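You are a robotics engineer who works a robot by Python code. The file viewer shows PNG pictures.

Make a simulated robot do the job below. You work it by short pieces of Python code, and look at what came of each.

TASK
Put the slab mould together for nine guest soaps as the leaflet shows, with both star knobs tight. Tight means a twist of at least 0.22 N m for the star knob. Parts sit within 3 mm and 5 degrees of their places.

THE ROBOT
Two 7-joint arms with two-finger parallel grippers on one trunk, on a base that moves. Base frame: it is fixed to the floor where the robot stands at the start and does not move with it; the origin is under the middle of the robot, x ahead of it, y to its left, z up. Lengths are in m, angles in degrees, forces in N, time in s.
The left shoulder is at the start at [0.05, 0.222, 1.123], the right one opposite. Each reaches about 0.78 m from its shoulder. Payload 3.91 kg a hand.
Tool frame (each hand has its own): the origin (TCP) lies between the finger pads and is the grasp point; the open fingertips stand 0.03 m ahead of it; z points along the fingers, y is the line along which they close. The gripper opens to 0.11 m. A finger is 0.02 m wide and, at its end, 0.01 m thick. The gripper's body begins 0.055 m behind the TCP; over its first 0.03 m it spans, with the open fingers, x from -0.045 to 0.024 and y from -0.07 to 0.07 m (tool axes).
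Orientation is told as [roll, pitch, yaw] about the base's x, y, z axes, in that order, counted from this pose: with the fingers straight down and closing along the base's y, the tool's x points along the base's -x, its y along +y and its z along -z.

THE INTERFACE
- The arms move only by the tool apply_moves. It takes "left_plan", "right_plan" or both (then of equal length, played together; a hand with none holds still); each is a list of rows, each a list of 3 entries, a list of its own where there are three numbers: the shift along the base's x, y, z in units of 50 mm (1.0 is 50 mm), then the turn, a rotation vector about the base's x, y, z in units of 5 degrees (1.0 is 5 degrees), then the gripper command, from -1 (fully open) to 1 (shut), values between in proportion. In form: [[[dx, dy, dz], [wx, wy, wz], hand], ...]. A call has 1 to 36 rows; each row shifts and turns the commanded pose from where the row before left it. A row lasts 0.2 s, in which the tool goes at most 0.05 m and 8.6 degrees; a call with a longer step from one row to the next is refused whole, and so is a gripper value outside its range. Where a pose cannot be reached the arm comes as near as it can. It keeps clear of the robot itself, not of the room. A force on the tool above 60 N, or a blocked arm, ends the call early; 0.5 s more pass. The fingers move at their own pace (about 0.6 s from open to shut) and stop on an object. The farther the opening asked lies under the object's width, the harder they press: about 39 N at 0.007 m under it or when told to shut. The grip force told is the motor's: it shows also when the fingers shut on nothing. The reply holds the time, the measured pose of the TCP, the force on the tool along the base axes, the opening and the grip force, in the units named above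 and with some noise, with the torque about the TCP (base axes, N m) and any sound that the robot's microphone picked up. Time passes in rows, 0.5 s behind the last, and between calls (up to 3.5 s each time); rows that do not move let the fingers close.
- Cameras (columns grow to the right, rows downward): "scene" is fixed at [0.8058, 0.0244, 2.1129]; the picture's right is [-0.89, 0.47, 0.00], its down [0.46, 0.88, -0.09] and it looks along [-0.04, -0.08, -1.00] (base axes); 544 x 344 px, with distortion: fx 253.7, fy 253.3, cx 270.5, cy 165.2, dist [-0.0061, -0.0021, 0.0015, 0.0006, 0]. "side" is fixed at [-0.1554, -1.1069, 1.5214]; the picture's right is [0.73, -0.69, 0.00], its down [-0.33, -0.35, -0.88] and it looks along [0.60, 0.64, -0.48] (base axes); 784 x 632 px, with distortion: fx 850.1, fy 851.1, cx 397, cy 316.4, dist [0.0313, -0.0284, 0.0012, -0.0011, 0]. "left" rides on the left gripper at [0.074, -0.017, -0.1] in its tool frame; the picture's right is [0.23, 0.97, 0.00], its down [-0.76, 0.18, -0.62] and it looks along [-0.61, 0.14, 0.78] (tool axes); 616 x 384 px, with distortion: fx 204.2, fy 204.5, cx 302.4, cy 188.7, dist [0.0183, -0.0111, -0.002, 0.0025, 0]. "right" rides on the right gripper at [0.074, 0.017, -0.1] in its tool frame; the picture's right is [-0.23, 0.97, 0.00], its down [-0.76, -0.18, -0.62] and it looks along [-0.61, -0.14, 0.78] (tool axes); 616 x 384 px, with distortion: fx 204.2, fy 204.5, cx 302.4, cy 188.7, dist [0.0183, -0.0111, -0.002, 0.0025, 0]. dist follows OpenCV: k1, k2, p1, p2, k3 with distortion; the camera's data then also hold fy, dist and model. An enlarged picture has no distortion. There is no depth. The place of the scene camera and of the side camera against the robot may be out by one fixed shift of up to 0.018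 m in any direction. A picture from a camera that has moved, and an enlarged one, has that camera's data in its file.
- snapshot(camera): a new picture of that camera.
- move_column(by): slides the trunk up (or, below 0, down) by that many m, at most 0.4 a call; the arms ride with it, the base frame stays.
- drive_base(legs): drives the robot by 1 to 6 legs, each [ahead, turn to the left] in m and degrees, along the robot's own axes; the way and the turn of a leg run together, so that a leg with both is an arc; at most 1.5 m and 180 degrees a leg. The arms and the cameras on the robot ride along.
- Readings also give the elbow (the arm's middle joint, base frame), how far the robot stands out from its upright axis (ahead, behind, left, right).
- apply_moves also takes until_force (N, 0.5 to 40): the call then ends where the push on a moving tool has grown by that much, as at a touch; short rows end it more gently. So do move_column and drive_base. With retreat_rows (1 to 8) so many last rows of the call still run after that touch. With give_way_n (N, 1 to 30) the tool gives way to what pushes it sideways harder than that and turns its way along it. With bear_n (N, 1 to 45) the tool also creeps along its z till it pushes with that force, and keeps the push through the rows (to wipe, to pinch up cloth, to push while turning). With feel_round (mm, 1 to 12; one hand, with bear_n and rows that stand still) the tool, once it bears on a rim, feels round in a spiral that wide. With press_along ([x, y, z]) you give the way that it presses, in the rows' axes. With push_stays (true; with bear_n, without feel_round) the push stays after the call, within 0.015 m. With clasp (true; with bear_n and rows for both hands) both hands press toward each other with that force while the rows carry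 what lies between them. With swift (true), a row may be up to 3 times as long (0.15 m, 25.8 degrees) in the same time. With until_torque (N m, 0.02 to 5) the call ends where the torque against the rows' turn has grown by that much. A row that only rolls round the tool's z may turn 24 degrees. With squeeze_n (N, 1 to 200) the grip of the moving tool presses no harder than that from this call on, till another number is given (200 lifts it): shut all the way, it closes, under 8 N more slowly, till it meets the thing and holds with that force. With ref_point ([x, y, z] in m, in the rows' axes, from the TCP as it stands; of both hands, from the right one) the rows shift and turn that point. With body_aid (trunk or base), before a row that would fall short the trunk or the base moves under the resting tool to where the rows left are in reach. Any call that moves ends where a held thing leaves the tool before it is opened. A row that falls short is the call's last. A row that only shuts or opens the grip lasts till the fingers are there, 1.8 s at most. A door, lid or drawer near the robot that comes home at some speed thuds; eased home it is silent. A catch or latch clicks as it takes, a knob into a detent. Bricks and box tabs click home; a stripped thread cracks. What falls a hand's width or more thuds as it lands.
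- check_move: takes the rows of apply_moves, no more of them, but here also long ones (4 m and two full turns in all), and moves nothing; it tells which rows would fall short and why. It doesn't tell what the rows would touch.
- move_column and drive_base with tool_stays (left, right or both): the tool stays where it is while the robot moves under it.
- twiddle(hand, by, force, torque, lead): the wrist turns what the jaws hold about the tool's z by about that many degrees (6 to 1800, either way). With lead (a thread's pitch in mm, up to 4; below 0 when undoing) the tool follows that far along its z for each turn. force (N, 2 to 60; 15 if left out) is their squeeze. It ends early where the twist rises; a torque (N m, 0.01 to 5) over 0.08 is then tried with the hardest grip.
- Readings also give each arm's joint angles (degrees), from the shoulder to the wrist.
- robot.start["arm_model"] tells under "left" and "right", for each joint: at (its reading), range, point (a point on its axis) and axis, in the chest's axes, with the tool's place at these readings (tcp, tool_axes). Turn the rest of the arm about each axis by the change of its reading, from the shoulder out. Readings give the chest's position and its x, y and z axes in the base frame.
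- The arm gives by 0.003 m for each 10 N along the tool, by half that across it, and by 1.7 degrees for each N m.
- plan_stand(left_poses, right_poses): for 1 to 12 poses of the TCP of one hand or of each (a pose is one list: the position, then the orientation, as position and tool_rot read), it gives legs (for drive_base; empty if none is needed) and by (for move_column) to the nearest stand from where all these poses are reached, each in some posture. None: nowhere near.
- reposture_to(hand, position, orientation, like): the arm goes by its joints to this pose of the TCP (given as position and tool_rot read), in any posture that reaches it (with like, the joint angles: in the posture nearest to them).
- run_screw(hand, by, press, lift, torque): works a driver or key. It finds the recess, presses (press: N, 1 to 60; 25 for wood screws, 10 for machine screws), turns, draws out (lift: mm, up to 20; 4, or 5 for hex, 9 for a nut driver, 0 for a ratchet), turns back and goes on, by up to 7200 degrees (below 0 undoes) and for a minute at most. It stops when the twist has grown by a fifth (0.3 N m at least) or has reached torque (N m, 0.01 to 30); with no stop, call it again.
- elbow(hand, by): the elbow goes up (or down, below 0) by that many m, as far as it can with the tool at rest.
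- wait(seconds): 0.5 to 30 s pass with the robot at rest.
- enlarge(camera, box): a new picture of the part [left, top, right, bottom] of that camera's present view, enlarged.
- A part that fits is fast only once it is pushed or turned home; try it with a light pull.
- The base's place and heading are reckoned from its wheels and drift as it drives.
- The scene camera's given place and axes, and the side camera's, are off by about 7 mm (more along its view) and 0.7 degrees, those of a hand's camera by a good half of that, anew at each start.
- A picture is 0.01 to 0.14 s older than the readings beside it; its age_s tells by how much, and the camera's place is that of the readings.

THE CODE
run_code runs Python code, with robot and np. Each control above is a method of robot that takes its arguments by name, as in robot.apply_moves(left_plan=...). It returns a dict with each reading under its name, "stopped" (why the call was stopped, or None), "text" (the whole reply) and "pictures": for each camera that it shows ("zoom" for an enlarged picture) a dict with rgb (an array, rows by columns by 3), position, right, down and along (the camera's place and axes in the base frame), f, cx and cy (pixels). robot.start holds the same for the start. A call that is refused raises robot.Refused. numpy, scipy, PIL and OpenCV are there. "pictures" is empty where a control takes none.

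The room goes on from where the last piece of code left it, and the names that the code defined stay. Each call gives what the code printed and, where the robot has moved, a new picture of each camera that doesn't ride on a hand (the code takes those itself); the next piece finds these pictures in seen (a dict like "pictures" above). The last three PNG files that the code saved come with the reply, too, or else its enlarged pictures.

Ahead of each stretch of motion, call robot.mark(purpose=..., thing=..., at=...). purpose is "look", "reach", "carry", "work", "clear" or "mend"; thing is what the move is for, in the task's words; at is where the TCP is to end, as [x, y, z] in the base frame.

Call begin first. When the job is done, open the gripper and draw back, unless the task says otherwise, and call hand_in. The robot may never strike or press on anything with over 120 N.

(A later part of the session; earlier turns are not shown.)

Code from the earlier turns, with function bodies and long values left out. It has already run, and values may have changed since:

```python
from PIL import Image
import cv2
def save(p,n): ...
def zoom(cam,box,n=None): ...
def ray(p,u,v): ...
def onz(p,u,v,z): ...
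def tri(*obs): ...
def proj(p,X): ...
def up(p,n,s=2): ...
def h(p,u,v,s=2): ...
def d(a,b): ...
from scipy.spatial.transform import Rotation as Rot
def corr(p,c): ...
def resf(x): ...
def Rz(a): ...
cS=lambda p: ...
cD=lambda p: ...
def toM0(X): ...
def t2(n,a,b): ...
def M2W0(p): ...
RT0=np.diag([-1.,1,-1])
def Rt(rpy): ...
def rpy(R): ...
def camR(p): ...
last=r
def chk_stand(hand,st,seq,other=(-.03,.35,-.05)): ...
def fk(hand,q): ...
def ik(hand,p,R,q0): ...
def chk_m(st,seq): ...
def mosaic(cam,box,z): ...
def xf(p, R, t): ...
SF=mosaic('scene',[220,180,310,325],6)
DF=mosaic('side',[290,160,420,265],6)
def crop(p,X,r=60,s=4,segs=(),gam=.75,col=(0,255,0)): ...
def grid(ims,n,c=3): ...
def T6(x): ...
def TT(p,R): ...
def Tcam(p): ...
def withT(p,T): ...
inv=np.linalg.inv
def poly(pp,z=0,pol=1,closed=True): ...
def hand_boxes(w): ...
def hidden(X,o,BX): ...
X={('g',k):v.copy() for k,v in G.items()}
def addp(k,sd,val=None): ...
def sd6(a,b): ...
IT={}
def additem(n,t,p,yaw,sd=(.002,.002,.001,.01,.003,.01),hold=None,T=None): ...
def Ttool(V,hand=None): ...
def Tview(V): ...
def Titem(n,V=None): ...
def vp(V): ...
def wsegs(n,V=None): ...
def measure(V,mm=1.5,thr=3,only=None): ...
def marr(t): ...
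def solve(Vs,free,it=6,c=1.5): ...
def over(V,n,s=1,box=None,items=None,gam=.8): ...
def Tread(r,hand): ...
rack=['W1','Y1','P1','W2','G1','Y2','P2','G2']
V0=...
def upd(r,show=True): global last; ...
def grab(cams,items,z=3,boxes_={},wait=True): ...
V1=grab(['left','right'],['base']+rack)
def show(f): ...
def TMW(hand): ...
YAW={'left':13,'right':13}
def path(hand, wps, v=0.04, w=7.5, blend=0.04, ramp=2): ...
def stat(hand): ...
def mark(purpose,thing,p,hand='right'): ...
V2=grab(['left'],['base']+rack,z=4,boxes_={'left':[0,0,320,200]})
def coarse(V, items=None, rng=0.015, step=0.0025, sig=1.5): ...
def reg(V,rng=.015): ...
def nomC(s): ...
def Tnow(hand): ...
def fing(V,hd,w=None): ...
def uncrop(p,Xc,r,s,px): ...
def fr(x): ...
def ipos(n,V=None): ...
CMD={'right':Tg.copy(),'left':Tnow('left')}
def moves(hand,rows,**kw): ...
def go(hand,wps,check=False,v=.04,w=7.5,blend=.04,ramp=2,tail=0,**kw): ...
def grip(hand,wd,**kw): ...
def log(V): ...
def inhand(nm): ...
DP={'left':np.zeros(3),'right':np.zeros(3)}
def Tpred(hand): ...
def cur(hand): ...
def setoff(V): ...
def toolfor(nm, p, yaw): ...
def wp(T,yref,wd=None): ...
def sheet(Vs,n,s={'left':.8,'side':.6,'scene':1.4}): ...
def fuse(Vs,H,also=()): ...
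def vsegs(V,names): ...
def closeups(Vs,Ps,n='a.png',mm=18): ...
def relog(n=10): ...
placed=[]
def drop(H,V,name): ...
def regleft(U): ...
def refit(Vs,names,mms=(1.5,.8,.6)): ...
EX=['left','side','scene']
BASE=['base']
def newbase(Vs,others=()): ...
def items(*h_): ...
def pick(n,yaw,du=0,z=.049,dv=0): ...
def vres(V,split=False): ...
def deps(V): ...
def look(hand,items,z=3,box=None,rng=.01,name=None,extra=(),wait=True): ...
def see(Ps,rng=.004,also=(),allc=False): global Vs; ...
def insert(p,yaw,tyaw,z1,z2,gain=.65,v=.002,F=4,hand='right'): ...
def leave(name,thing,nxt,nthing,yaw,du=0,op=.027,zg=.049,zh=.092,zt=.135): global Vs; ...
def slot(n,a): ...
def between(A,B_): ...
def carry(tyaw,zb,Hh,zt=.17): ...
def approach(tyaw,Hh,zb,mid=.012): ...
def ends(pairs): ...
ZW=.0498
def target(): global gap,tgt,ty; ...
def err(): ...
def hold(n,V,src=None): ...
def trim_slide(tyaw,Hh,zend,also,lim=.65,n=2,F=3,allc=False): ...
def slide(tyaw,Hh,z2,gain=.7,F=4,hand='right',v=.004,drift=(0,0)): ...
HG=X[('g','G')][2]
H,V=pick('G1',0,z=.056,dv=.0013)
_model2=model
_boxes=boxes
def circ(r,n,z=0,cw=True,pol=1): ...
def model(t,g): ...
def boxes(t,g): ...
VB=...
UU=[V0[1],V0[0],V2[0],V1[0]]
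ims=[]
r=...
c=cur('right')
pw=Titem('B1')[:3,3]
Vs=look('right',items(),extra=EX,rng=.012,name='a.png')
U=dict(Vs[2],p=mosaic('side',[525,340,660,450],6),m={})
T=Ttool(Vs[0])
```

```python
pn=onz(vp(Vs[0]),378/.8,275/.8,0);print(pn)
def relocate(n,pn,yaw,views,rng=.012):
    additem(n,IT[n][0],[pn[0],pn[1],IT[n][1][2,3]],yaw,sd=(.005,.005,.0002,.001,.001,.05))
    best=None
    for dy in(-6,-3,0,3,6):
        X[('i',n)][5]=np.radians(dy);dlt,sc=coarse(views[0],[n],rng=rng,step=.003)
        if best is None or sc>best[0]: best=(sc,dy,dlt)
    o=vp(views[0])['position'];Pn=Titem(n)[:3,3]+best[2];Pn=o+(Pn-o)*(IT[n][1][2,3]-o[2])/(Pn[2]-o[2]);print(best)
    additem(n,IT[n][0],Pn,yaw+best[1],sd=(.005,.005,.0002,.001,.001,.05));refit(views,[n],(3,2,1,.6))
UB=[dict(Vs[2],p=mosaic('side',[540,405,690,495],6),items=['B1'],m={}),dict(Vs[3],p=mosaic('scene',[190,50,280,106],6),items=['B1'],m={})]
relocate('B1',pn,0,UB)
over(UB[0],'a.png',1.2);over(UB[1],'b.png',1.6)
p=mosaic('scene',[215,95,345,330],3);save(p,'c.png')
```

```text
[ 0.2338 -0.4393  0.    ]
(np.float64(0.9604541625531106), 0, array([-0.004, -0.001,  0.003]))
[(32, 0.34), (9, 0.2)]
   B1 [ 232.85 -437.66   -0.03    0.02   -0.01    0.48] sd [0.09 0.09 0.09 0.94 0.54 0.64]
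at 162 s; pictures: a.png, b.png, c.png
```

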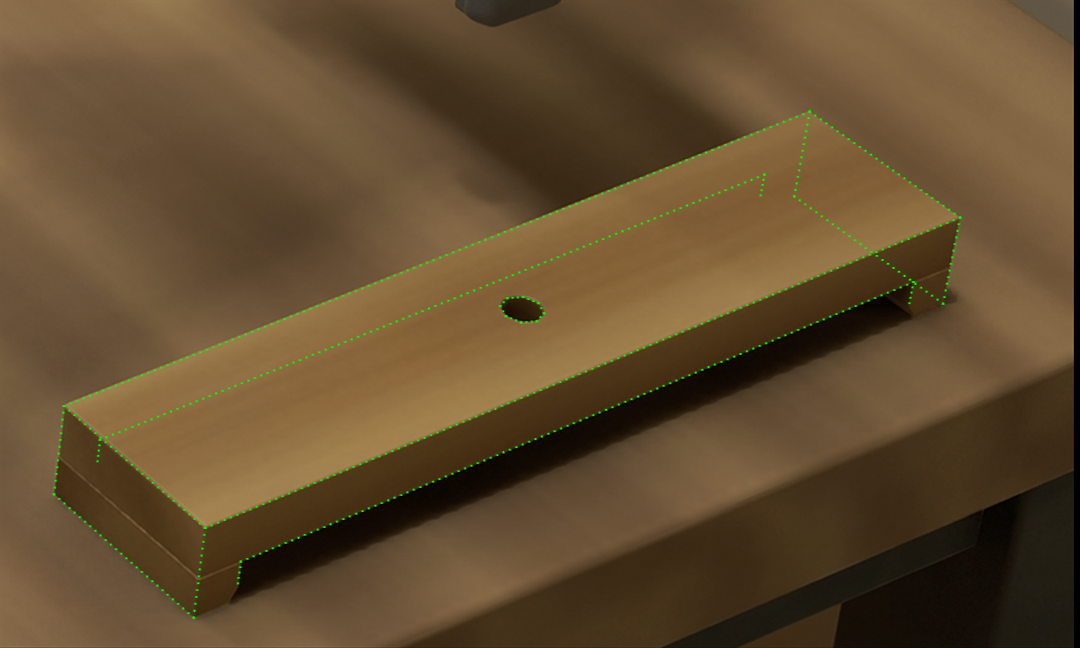

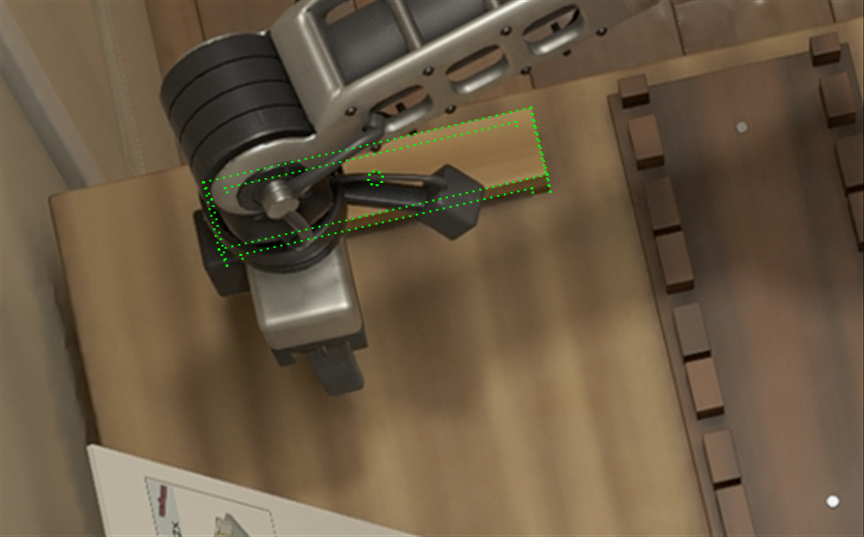

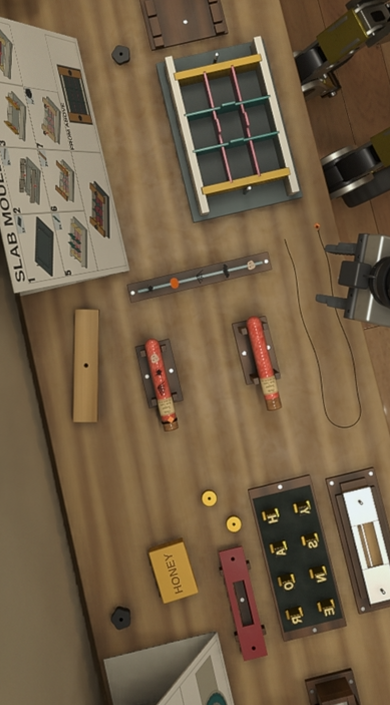

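```python
V=look('right',items(),rng=.008,wait=False)
pw=Titem('B1')[:3,3]
for du in(0,-.015,-.03):
    go('right',[(pw[0]+du,pw[1],.058,.5),(pw[0]+du,pw[1],.021,.5)],check=True,blend=.015)
    Tg=inv(TMW('right'))@TT([pw[0]+du,pw[1],.021],Rt([0,0,.5]));Rc=np.array(last['chest axes']).T
    print(ik('right',Rc.T@(Tg[:3,3]-last['chest position']),Rc.T@Tg[:3,:3],np.array(last['right_joint angles'])))
```

```text
reg [ 0.7 -1.3  0.7] 1.0 [(17, 0.21)] F [-0.2  -0.48  0.29]
[ 272.5 -351.1   54.4] [-0.11  0.23 -0.37] cmd [-2.  -2.3  4.4] [-0.06 -0.17 -0.09] read [-1.4 -1.6  2.7] [ 0.06 -0.18 -0.06] cam [-3.4 -1.   2.1] [-0.01 -0.08 -0.12]
6 right hand would fall short: row 5 (row 5: joint 7 at its end (1 is at the shoulder); short by 0.02 m and 0.0 degrees; another posture of the arm reaches the last pose; with body_aid the robot looks for a place from which the rows are in reach)
(array([  78.4096,   56.526 ,  -88.7819,   51.2565,  -89.9809,   79.227 , -172.    ]), np.float64(4.695646450475971))
6 every row is in reach
(array([  82.7503,   59.4251,  -97.4716,   56.0303,  -85.2462,   76.6613, -170.8288]), np.float64(0.0014835424801537577))
6 every row is in reach
(array([  83.0874,   62.9998,  -97.9169,   62.3171,  -86.0932,   76.1653, -168.0586]), np.float64(0.0018210764773828028))
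at 162 s; pictures: scene, side, 1249_zoom.png, 1250_zoom.png, 1251_zoom.png
```

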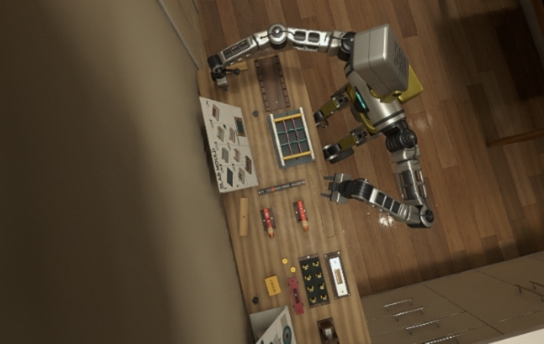

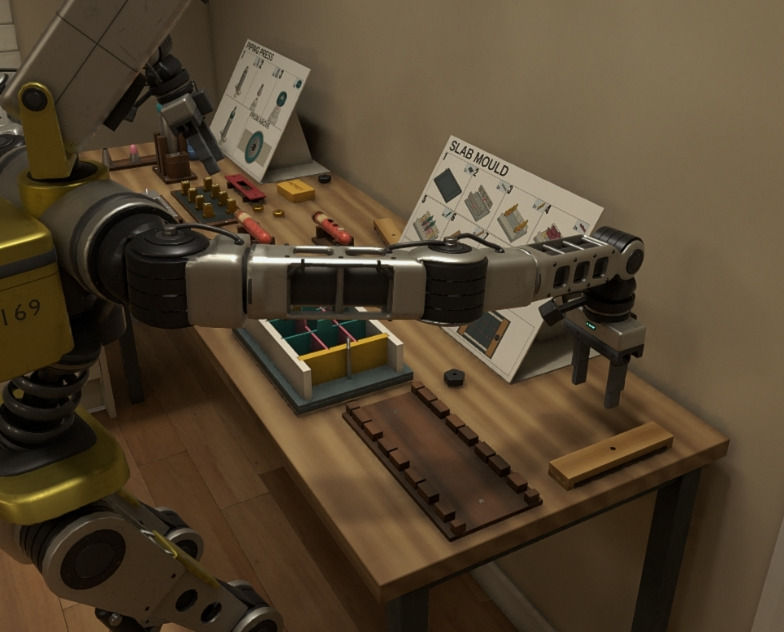

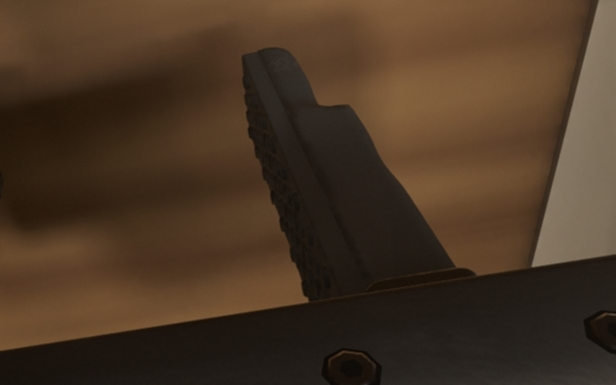

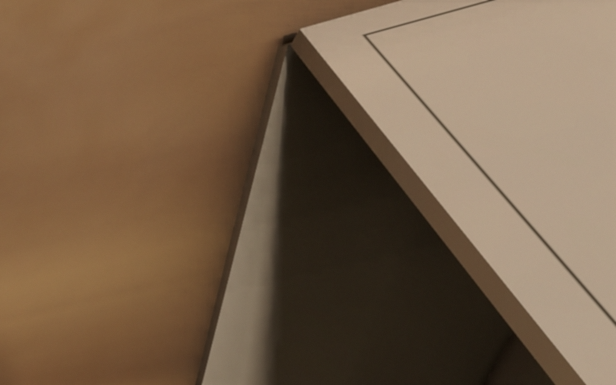

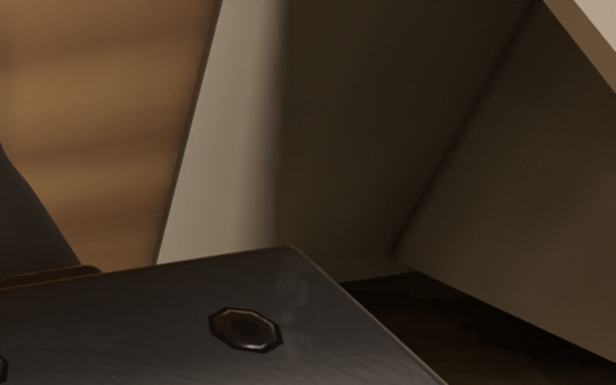

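```python
mark('reach','clamp bar',(pw[0]-.025,pw[1],.021))
go('right',[(pw[0]-.025,pw[1],.056,.5),(pw[0]-.025,pw[1],.0212,.5)],v=.02,blend=.015)
V=look('right',items(),rng=.006,name='a.png')
```

```text
right joints allow a turn about the tool's z of: [340.0, 0.0]
right t 164.1 pos [ 207.9 -437.7   21.2] rpy [-0.   0.   0.5] F [-0.5 -0.2  0.4] M [ 0.   -0.01 -0.02] w 0.0591 g 0.1 q [81.9, 61.2, -96.9, 59.5, -86.1, 76.0, -169.2]
reg [-1. -2.  1.] 0.99 [(19, 0.38)] F [-0.33  0.03 -0.27]
[ 208.7 -435.6   20.3] [ 0.03 -0.13  0.63] cmd [-1.1 -0.3  3.5] [-0.03 -0.31  0.04] read [-1.  -1.5  3.9] [ 0.01 -0.04  0.04] cam [-2.6  0.3  2.4] [ 0.02 -0.1   0.01]
at 165 s; pictures: scene, side, a.png
```

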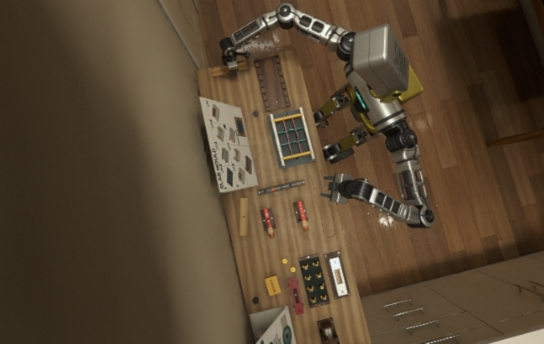

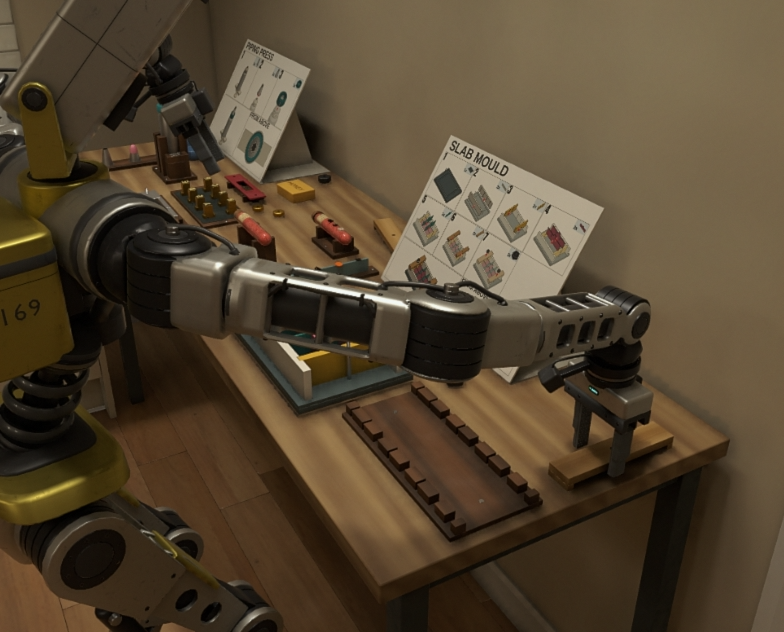

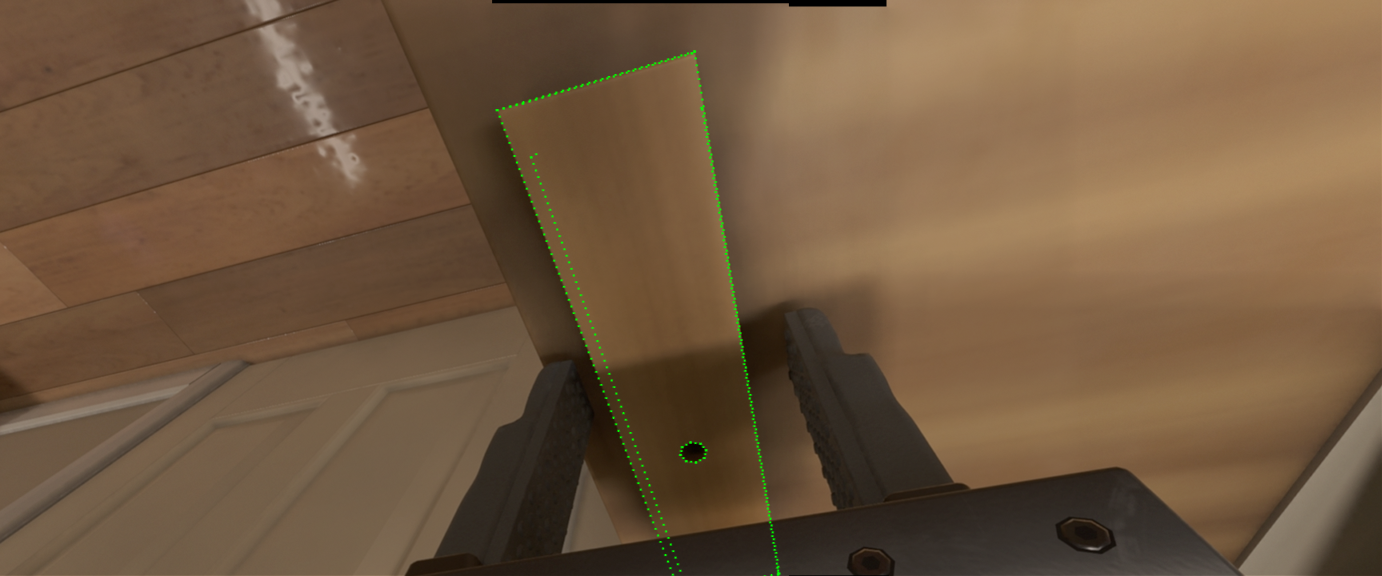

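```python
def held_view(hand,n,Vprev,z=3):
    V=grab([hand],BASE+placed,z=z)[0];D_=inv(Ttool(V))@Ttool(Vprev);X[('e',V['pose'],hand)]=np.r_[D_[:3,3],Rot.from_matrix(D_[:3,:3]).as_rotvec()];V['m']={}
    return hold(n,V),V
grip('right',0);assert .036<last['right_gripper_width']<.042
rack.remove('B1');H,V=held_view('right','B1',V)
TB=X[('g','B')][2];tgt=np.array([0,-.1135,.074]);ty=0;ZB=ZW+TB
mark('carry','clamp bar',toolfor(H,[*tgt[:2],ZB],ty)[:3,3]);DPM=np.array([-.001,-.002,.0045])
c=cur('right');T=toolfor(H,[*tgt[:2],.074+TB+.008],0);T[:3,3]+=DP['right']-DPM
go('right',[(c[0]-.003,c[1],.08,.5),(.06,-.23,.14,0),(*T[:2,3],.14,0),wp(T,0)],v=.03,blend=[.03,.05,.015])
Ps=[(0,-.1135,.082),(-.085,-.125,.06),(.085,-.125,.06)]
see(Ps,rng=.006);over(Vs[0],'b.png',.8)
```

```text
right joints allow a turn about the tool's z of: [340.0, 0.0]
right t 165.6 pos [ 208.7 -435.6   20.3] rpy [ 0.03 -0.13  0.63] F [-0.3 -0.2  0. ] M [ 0.04  0.04 -0.03] w 0.0388 g 39.8 q [81.9, 61.2, -96.9, 59.6, -86.1, 75.9, -169.2]
held [(19, 0.3)] [ 232.9  -435.72   -0.1    -0.16    0.03    0.09] in tool [ 24.11  -0.35 -20.45  -0.19   0.17  -0.55]
right joints allow a turn about the tool's z of: [250.0, -80.0]
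right t 170.2 pos [ -24.3 -111.8  113. ] rpy [ 0.19 -0.17  0.55] F [ 0.2 -0.  -0.1] M [-0.01  0.01 -0.04] w 0.0388 g 39.2 q [95.4, 44.7, -95.7, 126.9, -87.8, 85.8, -85.3]
reg [-0.5  4.  -1. ] 0.95 [(137, 0.51)] left [(21, 0.45)] [-0.08 -0.15  0.09  0.08  0.09 -0.22]
side base res 0.33; scene base res 0.44; F [-0.11 -0.03 -0.84]
fuse [(154, 0.48), (42, 0.4), (33, 0.35), (29, 0.49)] [   0.56 -115.26   93.62    0.24    0.26    0.1 ] sd [0.04 0.03 0.06 0.32 0.4  0.19] in tool [ 24.26  -0.33 -20.58   0.02   0.36  -0.55]
  held edges [('right', 18, np.float64(0.47)), ('left', 21, np.float64(0.36)), ('side', 23, np.float64(0.35)), ('scene', 9, np.float64(0.53))]
[ -23.7 -115.3  114.2] [ 0.22 -0.1   0.65] cmd [-0.6 -3.8  4.6] [ 0.   -0.24  0.15] read [-0.8 -3.   3.9] [-0.2  -0.21  0.06] cam [-1.2 -2.3  2.4] [-0.12 -0.14  0.04]
at 171 s; pictures: scene, side, a.png, b.png
```

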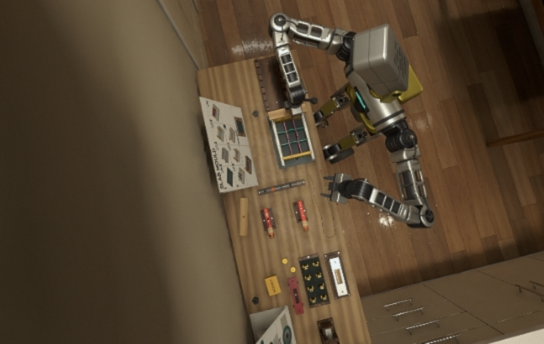

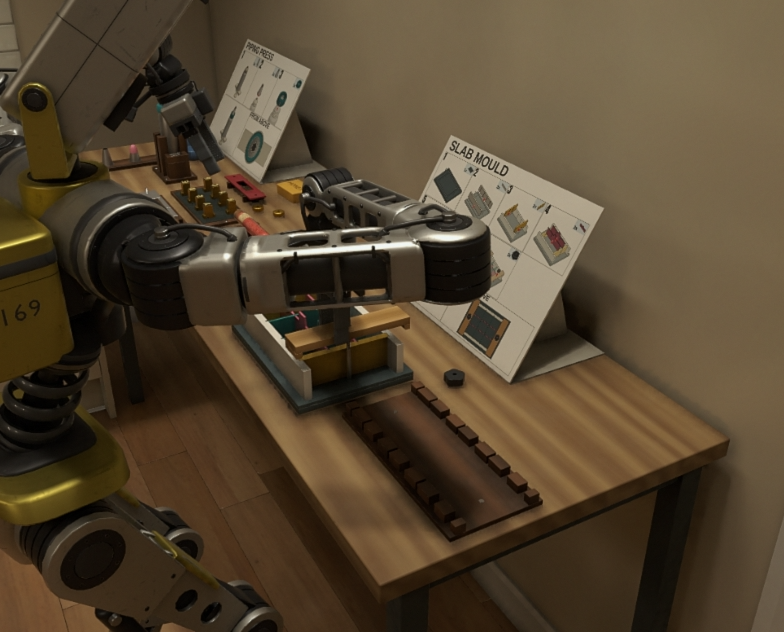

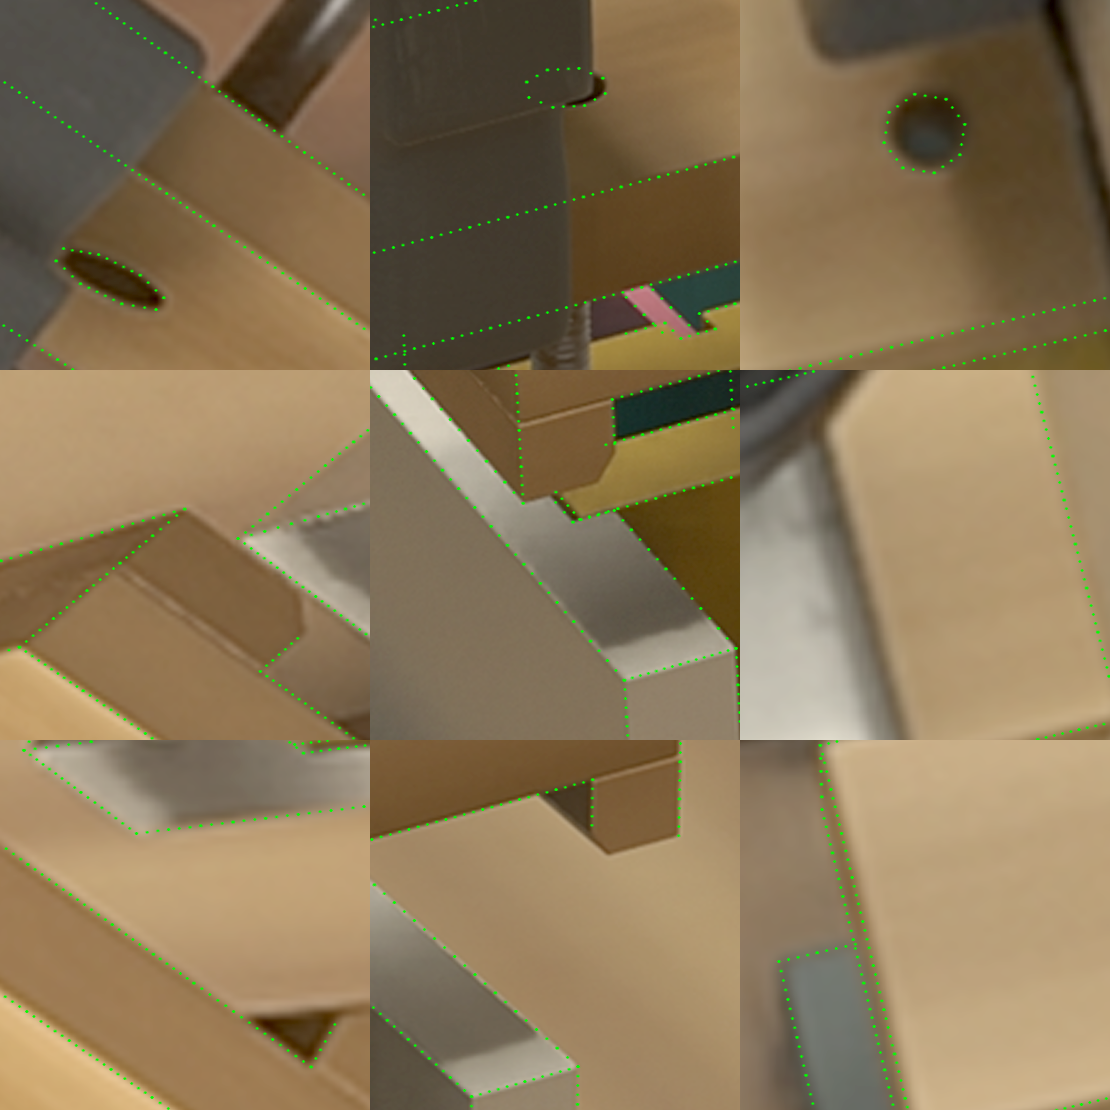

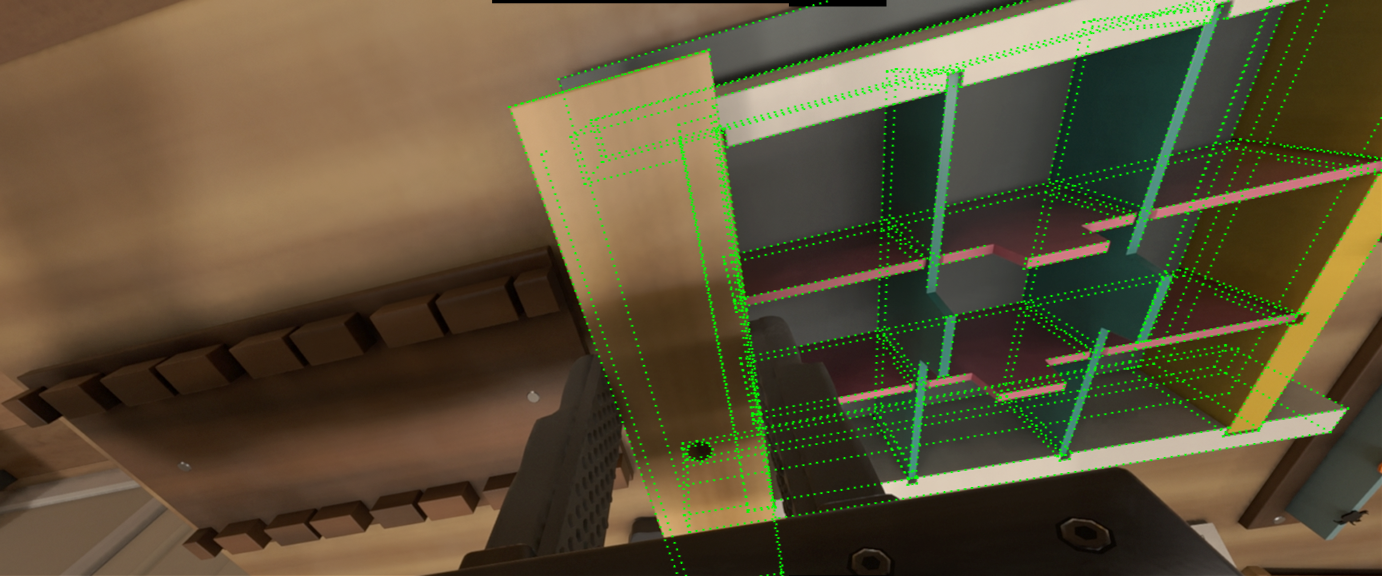

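```python
insert(tgt,ty,0,.074+TB+.004,.074+TB+.0015,gain=.8,v=.004,F=None)
see(Ps);print(err())
if max(err())<1.1:
    slide(0,TB,ZB-.001,F=4,gain=.7)
    Ps=[(0,-.1135,.065),(-.085,-.125,.05),(.085,-.125,.05)];see(Ps,rng=.005)
```

```text
right joints allow a turn about the tool's z of: [250.0, -80.0]
right t 171.4 pos [ -24.3 -113.8  107.6] rpy [ 0.03 -0.31  0.57] F [-0.  -0.6  0. ] M [-0.04 -0.02 -0.01] w 0.0388 g 38.7 q [94.7, 44.1, -96.3, 126.8, -89.3, 85.4, -84.7]
reg [-0.7 -0.3  0.3] 0.97 [(127, 0.52)] left [(21, 0.47)] [-0.08 -0.14  0.09  0.03  0.06 -0.25]
side base res 0.33; scene base res 0.44; F [-0.11  0.24 -0.94]
fuse [(146, 0.5), (42, 0.41), (33, 0.32), (29, 0.52)] [   0.73 -113.18   87.46    0.2    -0.18    0.14] sd [0.04 0.03 0.06 0.31 0.42 0.21] in tool [ 24.26  -0.33 -20.59   0.11   0.36  -0.54]
  held edges [('right', 19, np.float64(0.47)), ('left', 21, np.float64(0.38)), ('side', 23, np.float64(0.32)), ('scene', 9, np.float64(0.62))]
[ -23.7 -113.2  107.8] [ 0.09 -0.54  0.67] cmd [-0.  -3.2  4.9] [ 0.06 -0.47  0.25] read [-0.4 -2.7  4. ] [-0.13 -0.25  0.08] cam [-1.9 -1.8  2. ] [-0.17 -0.2   0.13]
(np.float64(0.7689599976587747), np.float64(0.5816213722169283))
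STOPPED: stopped in row 10 (right hand): the force on the tool changed by as much as was asked; the commanded pose now lies on the row's line, as far along as the tool got
right joints allow a turn about the tool's z of: [250.0, -80.0]
stopped in row 10 (right hand): the force on the tool changed by as much as was asked; the commanded pose now lies on the row's line, as far along as the tool got
right t 174.7 pos [ -23.3 -113.9   83. ] rpy [-0.22 -0.77  0.34] F [ 1.1  0.5 -0.3] M [0.01 0.   0.01] w 0.0388 g 39.2 q [91.6, 43.4, -98.5, 126.2, -93.5, 83.6, -83.9]
reg [ 0.8 -0.8  0.8] 0.97 [(108, 0.48)] left [(21, 0.48)] [-0.08 -0.14  0.09  0.04  0.08 -0.3 ]
side base res 0.35; scene base res 0.44; F [-0.37 -0.39  0.3 ]
fuse [(119, 0.51), (40, 0.45), (33, 0.51), (30, 0.51)] [   0.35 -113.21   61.81   -0.27    0.03   -0.31] sd [0.03 0.03 0.06 0.33 0.44 0.24] in tool [ 24.24  -0.3  -20.72   0.17   0.44  -0.46]
  held edges [('right', 10, np.float64(0.66)), ('left', 19, np.float64(0.4)), ('side', 23, np.float64(0.52)), ('scene', 10, np.float64(0.98))]
[ -24.  -112.8   82.4] [-0.45 -0.4   0.15] cmd [-0.8 -2.2  4.2] [-0.17 -0.11  0.06] read [-0.8 -2.2  4.2] [-0.17 -0.11  0.06] cam [-1.7 -0.1  2.9] [-0.19 -0.25  0.07]
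at 175 s; pictures: scene, side, a.png
```

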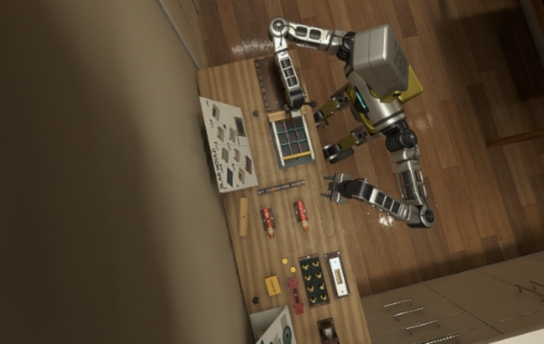

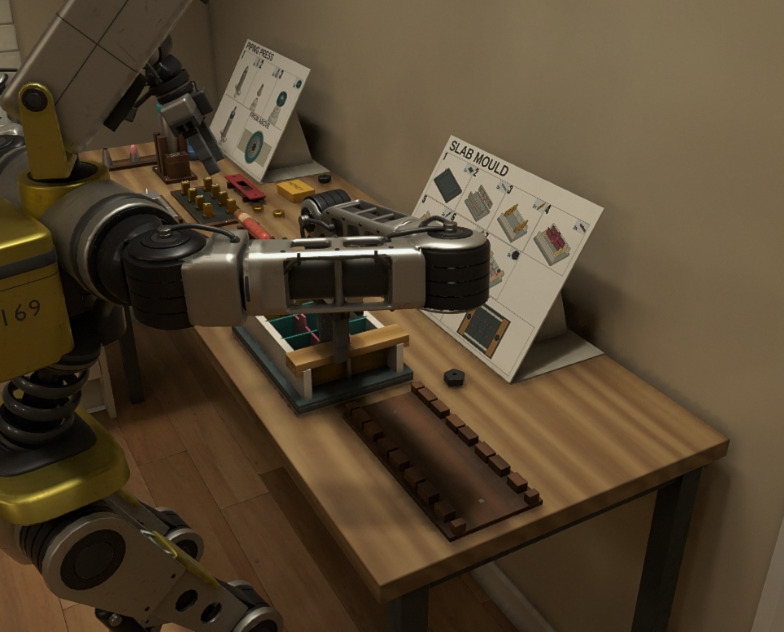

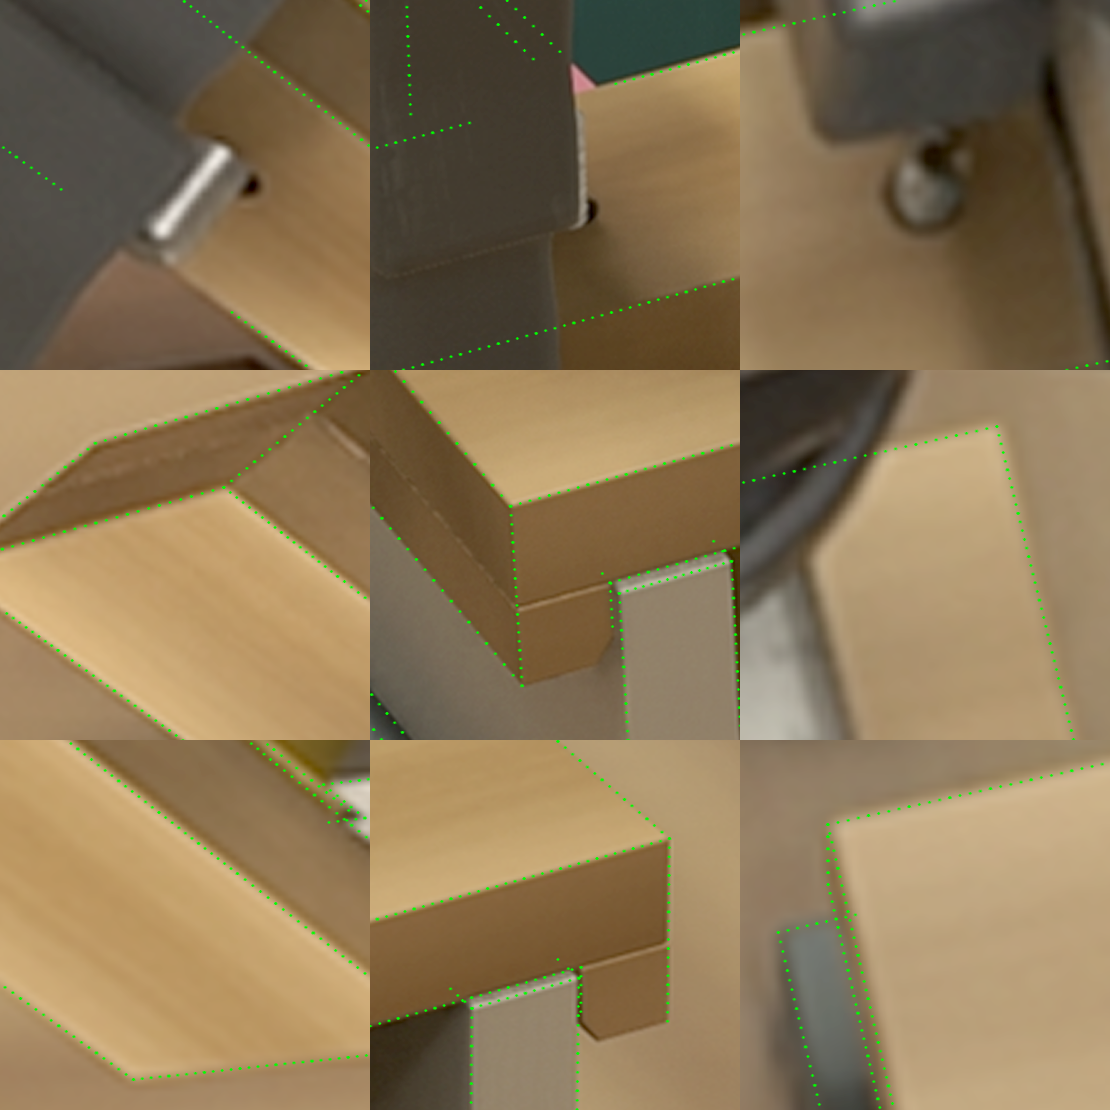

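```python
drop(H,Vs[0],'Br');c=cur('right');mark('clear','clamp bar',(-.06,-.24,.2));grip('right',.055)
go('right',[(c[0],c[1],.14,0),(-.06,-.24,.2,0)],blend=.03)
SF2=mosaic('scene',[222,180,312,344],6);DF2=mosaic('side',[235,55,420,265],5)
pS=vp(dict(V0[0],p=SF2));pD=vp(dict(V0[1],p=DF2));SK=vp(dict(V0[0],p=mosaic('scene',[235,95,325,152],6)))
def rect(p,c,z,r=.025,n=400):
    g=np.linspace(-r,r,n);uu,vv=np.meshgrid(g,-g);q=proj(p,np.stack([uu+c[0],vv+c[1],uu*0+z],-1)).astype(np.float32)
    im=cv2.remap(p['rgb'],q[...,0],q[...,1],cv2.INTER_CUBIC);im=(255*(im/255.)**.55).astype(np.uint8);im[n//2,::4]=(0,255,0);im[::4,n//2]=(0,255,0);return im
K2=np.array([.361,.747,-.004]);K1=np.array([.1512,-.173,-.004])
grid([rect(pS,K2,K2[2]),rect(pD,K2,K2[2]),rect(SK,K1,K1[2]),rect(vp(V1[0]),K1,K1[2]),rect(vp(V2[0]),K1,K1[2]),rect(vp(V1[1]),K1,K1[2])],'a.png')
Image.fromarray(np.hstack([crop(pS,(.3,.8,.1),200,1.6,[((.2134,.806,-.015),(.3625,.806,.243))]),crop(pD,(.3,.8,.11),320,1,[((.2134,.806,-.015),(.3625,.806,.243))])])).save('b.png')
x,y,hd=last['robot x, y, heading'];TR=TT([x,y,0],Rz(hd));TRM=TMW('right')@TR;print('robot in M',TRM[:3,3],rpy(TRM[:3,:3]@RT0))
def chk2(hand,st,seq):
    T0=CMD[hand];rows=[];A=TR@inv(TT([st[0],st[1],TRM[2,3]],Rz(st[2])));y0=YAW[hand]+st[2]-rpy(TRM[:3,:3]@RT0)[2];p0=(inv(A)@T0)[:3,3]
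    for u,v,z,yw in seq:
        k=max(1,int(np.ceil(abs(yw-y0)/80)))
        for t in np.arange(1,k+1)/k:
            T=A@TT(p0+t*(np.array([u,v,z])-p0),Rt([0,0,y0+t*(yw-y0)]))
            rows.append([((T-T0)[:3,3]/.05).tolist(),(np.degrees(Rot.from_matrix(T[:3,:3]@T0[:3,:3].T).as_rotvec())/5).tolist(),0]);T0=T
        y0=yw;p0=np.array([u,v,z])
    return len(rows),robot.check_move(**{hand+'_plan':rows})['text'][:170]
seq=[(.2,.38,.17,76),(.327,.334,.1,76),(.327,.334,.02,76),(.327,.334,.15,76),(.12,.3,.17,40),(0,.1135,.15,0),(0,.1135,.08,0),(0,.1135,.16,0),(.25,.62,.16,20),(.361,.747,.07,20),(.361,.747,.012,20),(.361,.747,.07,20),(.25,.62,.16,20),(0,.1135,.15,100),(0,.1135,.09,100)]
for st in[(-.355,.63,-92),(-.37,.68,-91),(-.355,.58,-80),(-.36,.6,-70)]: print(st,chk2('left',st,seq))
```

```text
right joints allow a turn about the tool's z of: [250.0, -80.0]
right t 175.7 pos [ -24.  -112.8   82.4] rpy [-0.45 -0.4   0.15] F [-0.  -0.4 -0.2] M [0.02 0.   0.  ] w 0.0548 g 0.1 q [91.6, 43.4, -98.5, 126.2, -93.5, 83.6, -83.9]
right joints allow a turn about the tool's z of: [270.0, -70.0]
right t 177.5 pos [ -60. -240.  200.] rpy [-0.  0. -0.] F [-0.1  0.4  0.6] M [ 0.01 -0.03 -0.01] w 0.0548 g 0.2 q [104.9, 74.4, -83.2, 139.6, -70.4, 100.0, -99.5]
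robot in M [-0.3782 -0.0624 -0.8254] [-0.0962 -0.0758 13.2919]
(-0.355, 0.63, -92) (17, 'left hand would fall short: row 15 (row 15: joint 2, 6 at its end (1 is at the shoulder); short by 0.059 m and 1.0 degrees; another posture of the arm reaches the last po')
(-0.37, 0.68, -91) (17, 'every row is in reach')
(-0.355, 0.58, -80) (17, 'every row is in reach')
(-0.36, 0.6, -70) (17, 'every row is in reach')
at 177 s; pictures: scene, side, a.png, b.png
```

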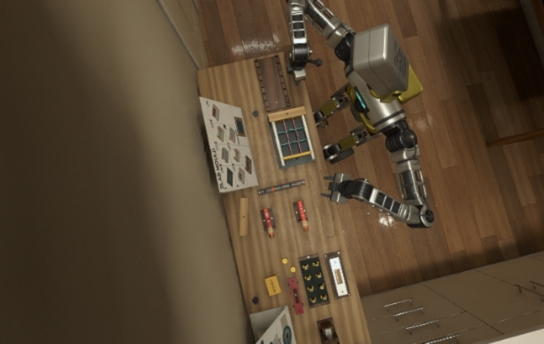

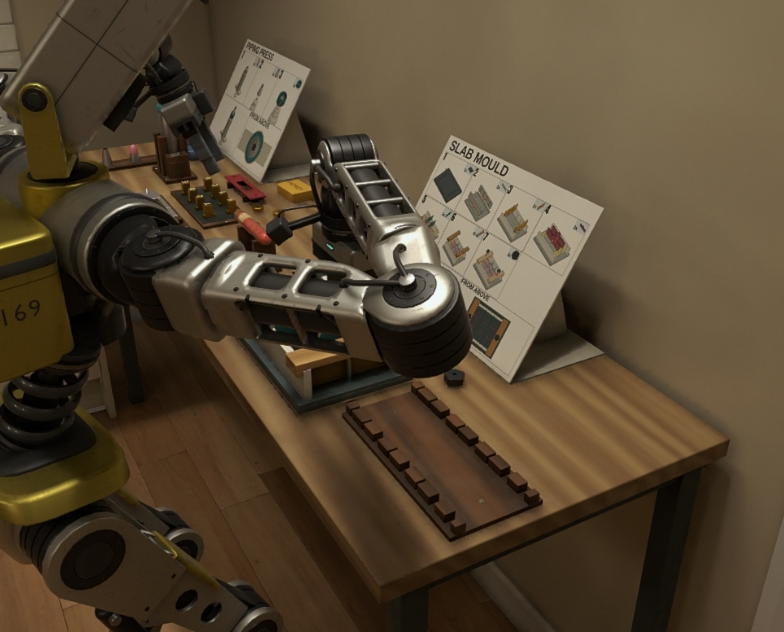

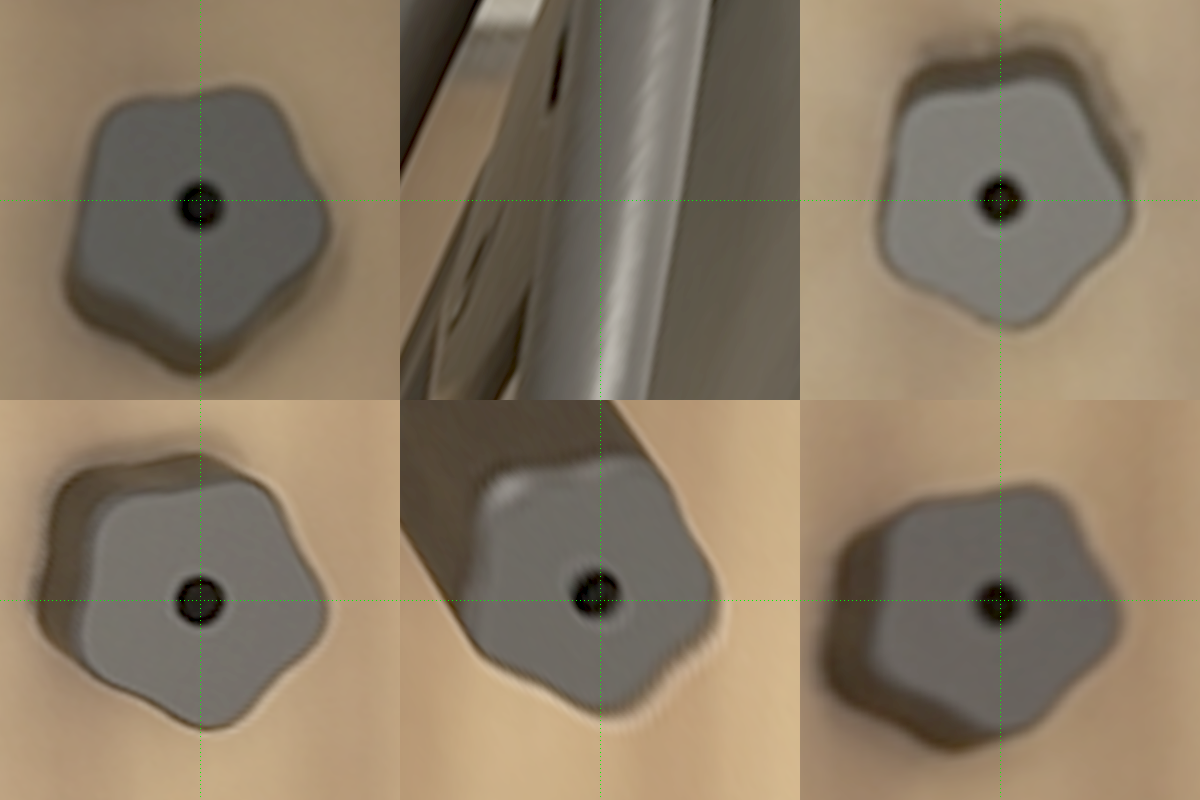

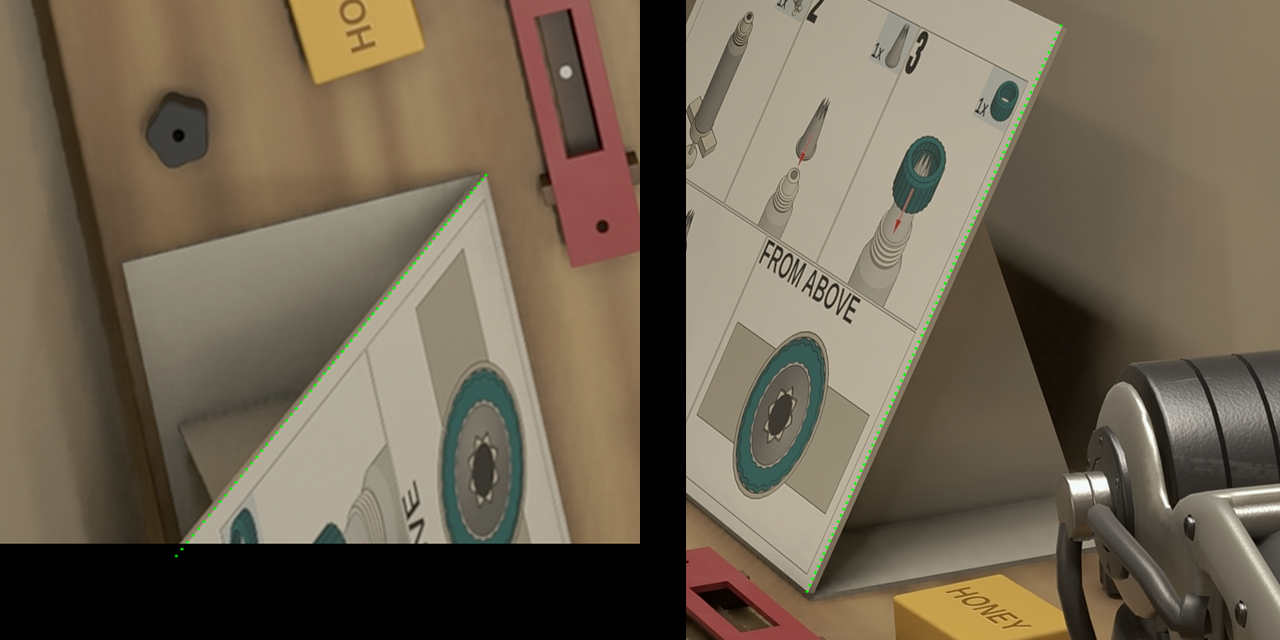

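```python
seq=[(.2,.38,.17,76),(.327,.334,.1,76),(.327,.334,.02,76),(.327,.334,.15,76),(.12,.3,.17,40),(0,.1135,.15,0),(0,.1135,.08,0),(0,.1135,.16,0),(.25,.6,.16,43),(.361,.72,.09,43),(.361,.747,.012,43),(.361,.72,.09,43),(.25,.6,.16,43),(0,.1135,.15,100),(0,.1135,.09,100)]
seq7=[(u,v,z,187 if y==43 else y) for u,v,z,y in seq]
for st in[(-.355,.49,-70),(-.35,.47,-65),(-.35,.51,-75),(-.36,.52,-70)]:
    print(st,chk2('left',st,seq),chk2('left',st,seq7))
    for yw in(7,43):
        T=inv(TT([st[0],st[1],1.124+TRM[2,3]],Rz(st[2])))@TT([.361,.747,.012],Rt([0,0,yw]));q,e=ik('left',T[:3,3],T[:3,:3],np.array([85,110,-90,45,-90,80,-130.]));print('   ',yw,q.round(),round(e,2),Rz(st[2])@fk('left',q)[2][3]+[st[0],st[1],.298])
```

```text
(-0.355, 0.49, -70) (17, 'every row is in reach') (20, 'every row is in reach')
    7 [ 104.  120. -111.   50.  -90.   79. -172.] 1.2 [0.0774 0.7305 0.2579]
    43 [ 100.  119. -113.   49.  -84.   76. -137.] 0.0 [0.0808 0.7289 0.2689]
(-0.35, 0.47, -65) (17, 'every row is in reach') (20, 'every row is in reach')
    7 [ 107.  116. -114.   50.  -90.   79. -172.] 0.62 [0.0779 0.7312 0.2581]
    43 [  98.  114. -115.   50.  -81.   75. -137.] 0.0 [0.0824 0.7293 0.2753]
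(-0.35, 0.51, -75) (17, 'every row is in reach') (20, 'every row is in reach')
    7 [  99.  126. -110.   52.  -87.   77. -171.] 0.0 [0.0797 0.7362 0.2657]
    43 [  99.  126. -110.   52.  -86.   77. -135.] 0.0 [0.08   0.7361 0.2668]
(-0.36, 0.52, -70) (17, 'every row is in reach') (20, 'every row is in reach')
    7 [  98.  117. -113.   53.  -83.   75. -168.] 0.0 [0.0813 0.7538 0.2729]
    43 [  97.  117. -113.   53.  -82.   75. -132.] 0.0 [0.0819 0.7535 0.275 ]
at 177 s; pictures: scene, side
```

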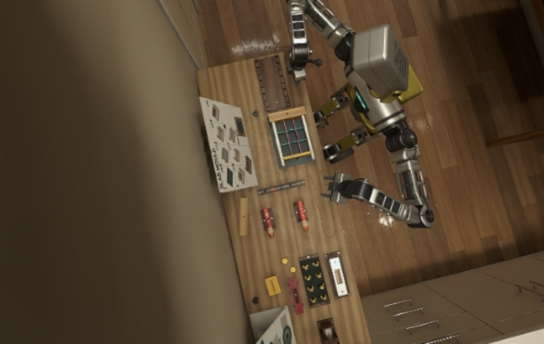

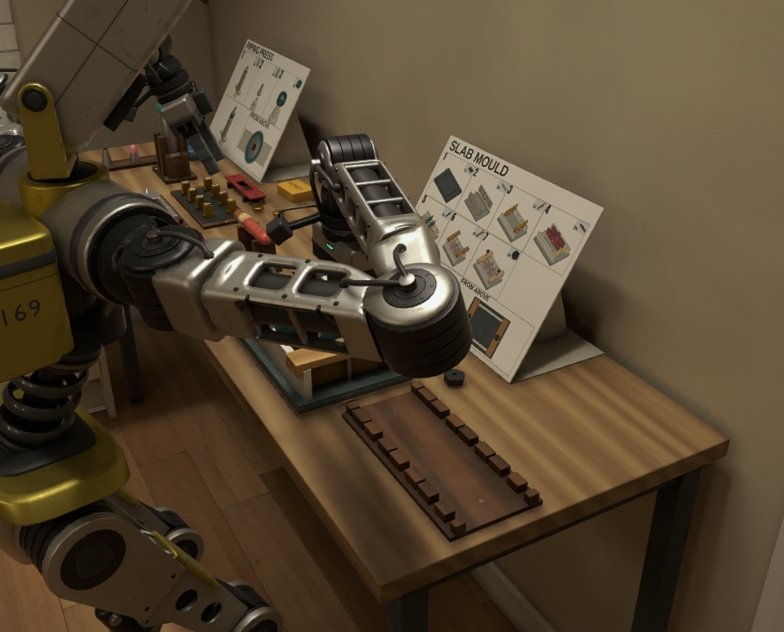

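```python
VL=grab(['left'],items(),z=3)[0];regleft(VL)
UL=dict(VL,cam='side',p=mosaic('side',[140,85,270,190],6))
CR=[]
for V_,r_,s_ in((V1[0],100,2.5),(VL,100,2.5)):
    for s in(-1,1): CR.append((V_,V_,s,(Ttool(V_,'left')@[0,s*V_['w']['left']/2,.02,1])[:3],r_,s_))
for s in(-1,1): CR.append((UL,VL,s,(Ttool(VL,'left')@[0,s*.03,.02,1])[:3],62.5,4))
grid([crop(vp(a),P_,r_,s_,fing(a,'left'),gam=.45) for a,b,s,P_,r_,s_ in CR],'a.png',2)
```

```text
left [(21, 0.48)] [-0.06 -0.13  0.11 -0.01  0.14 -0.32]
at 178 s; pictures: scene, side, a.png
```

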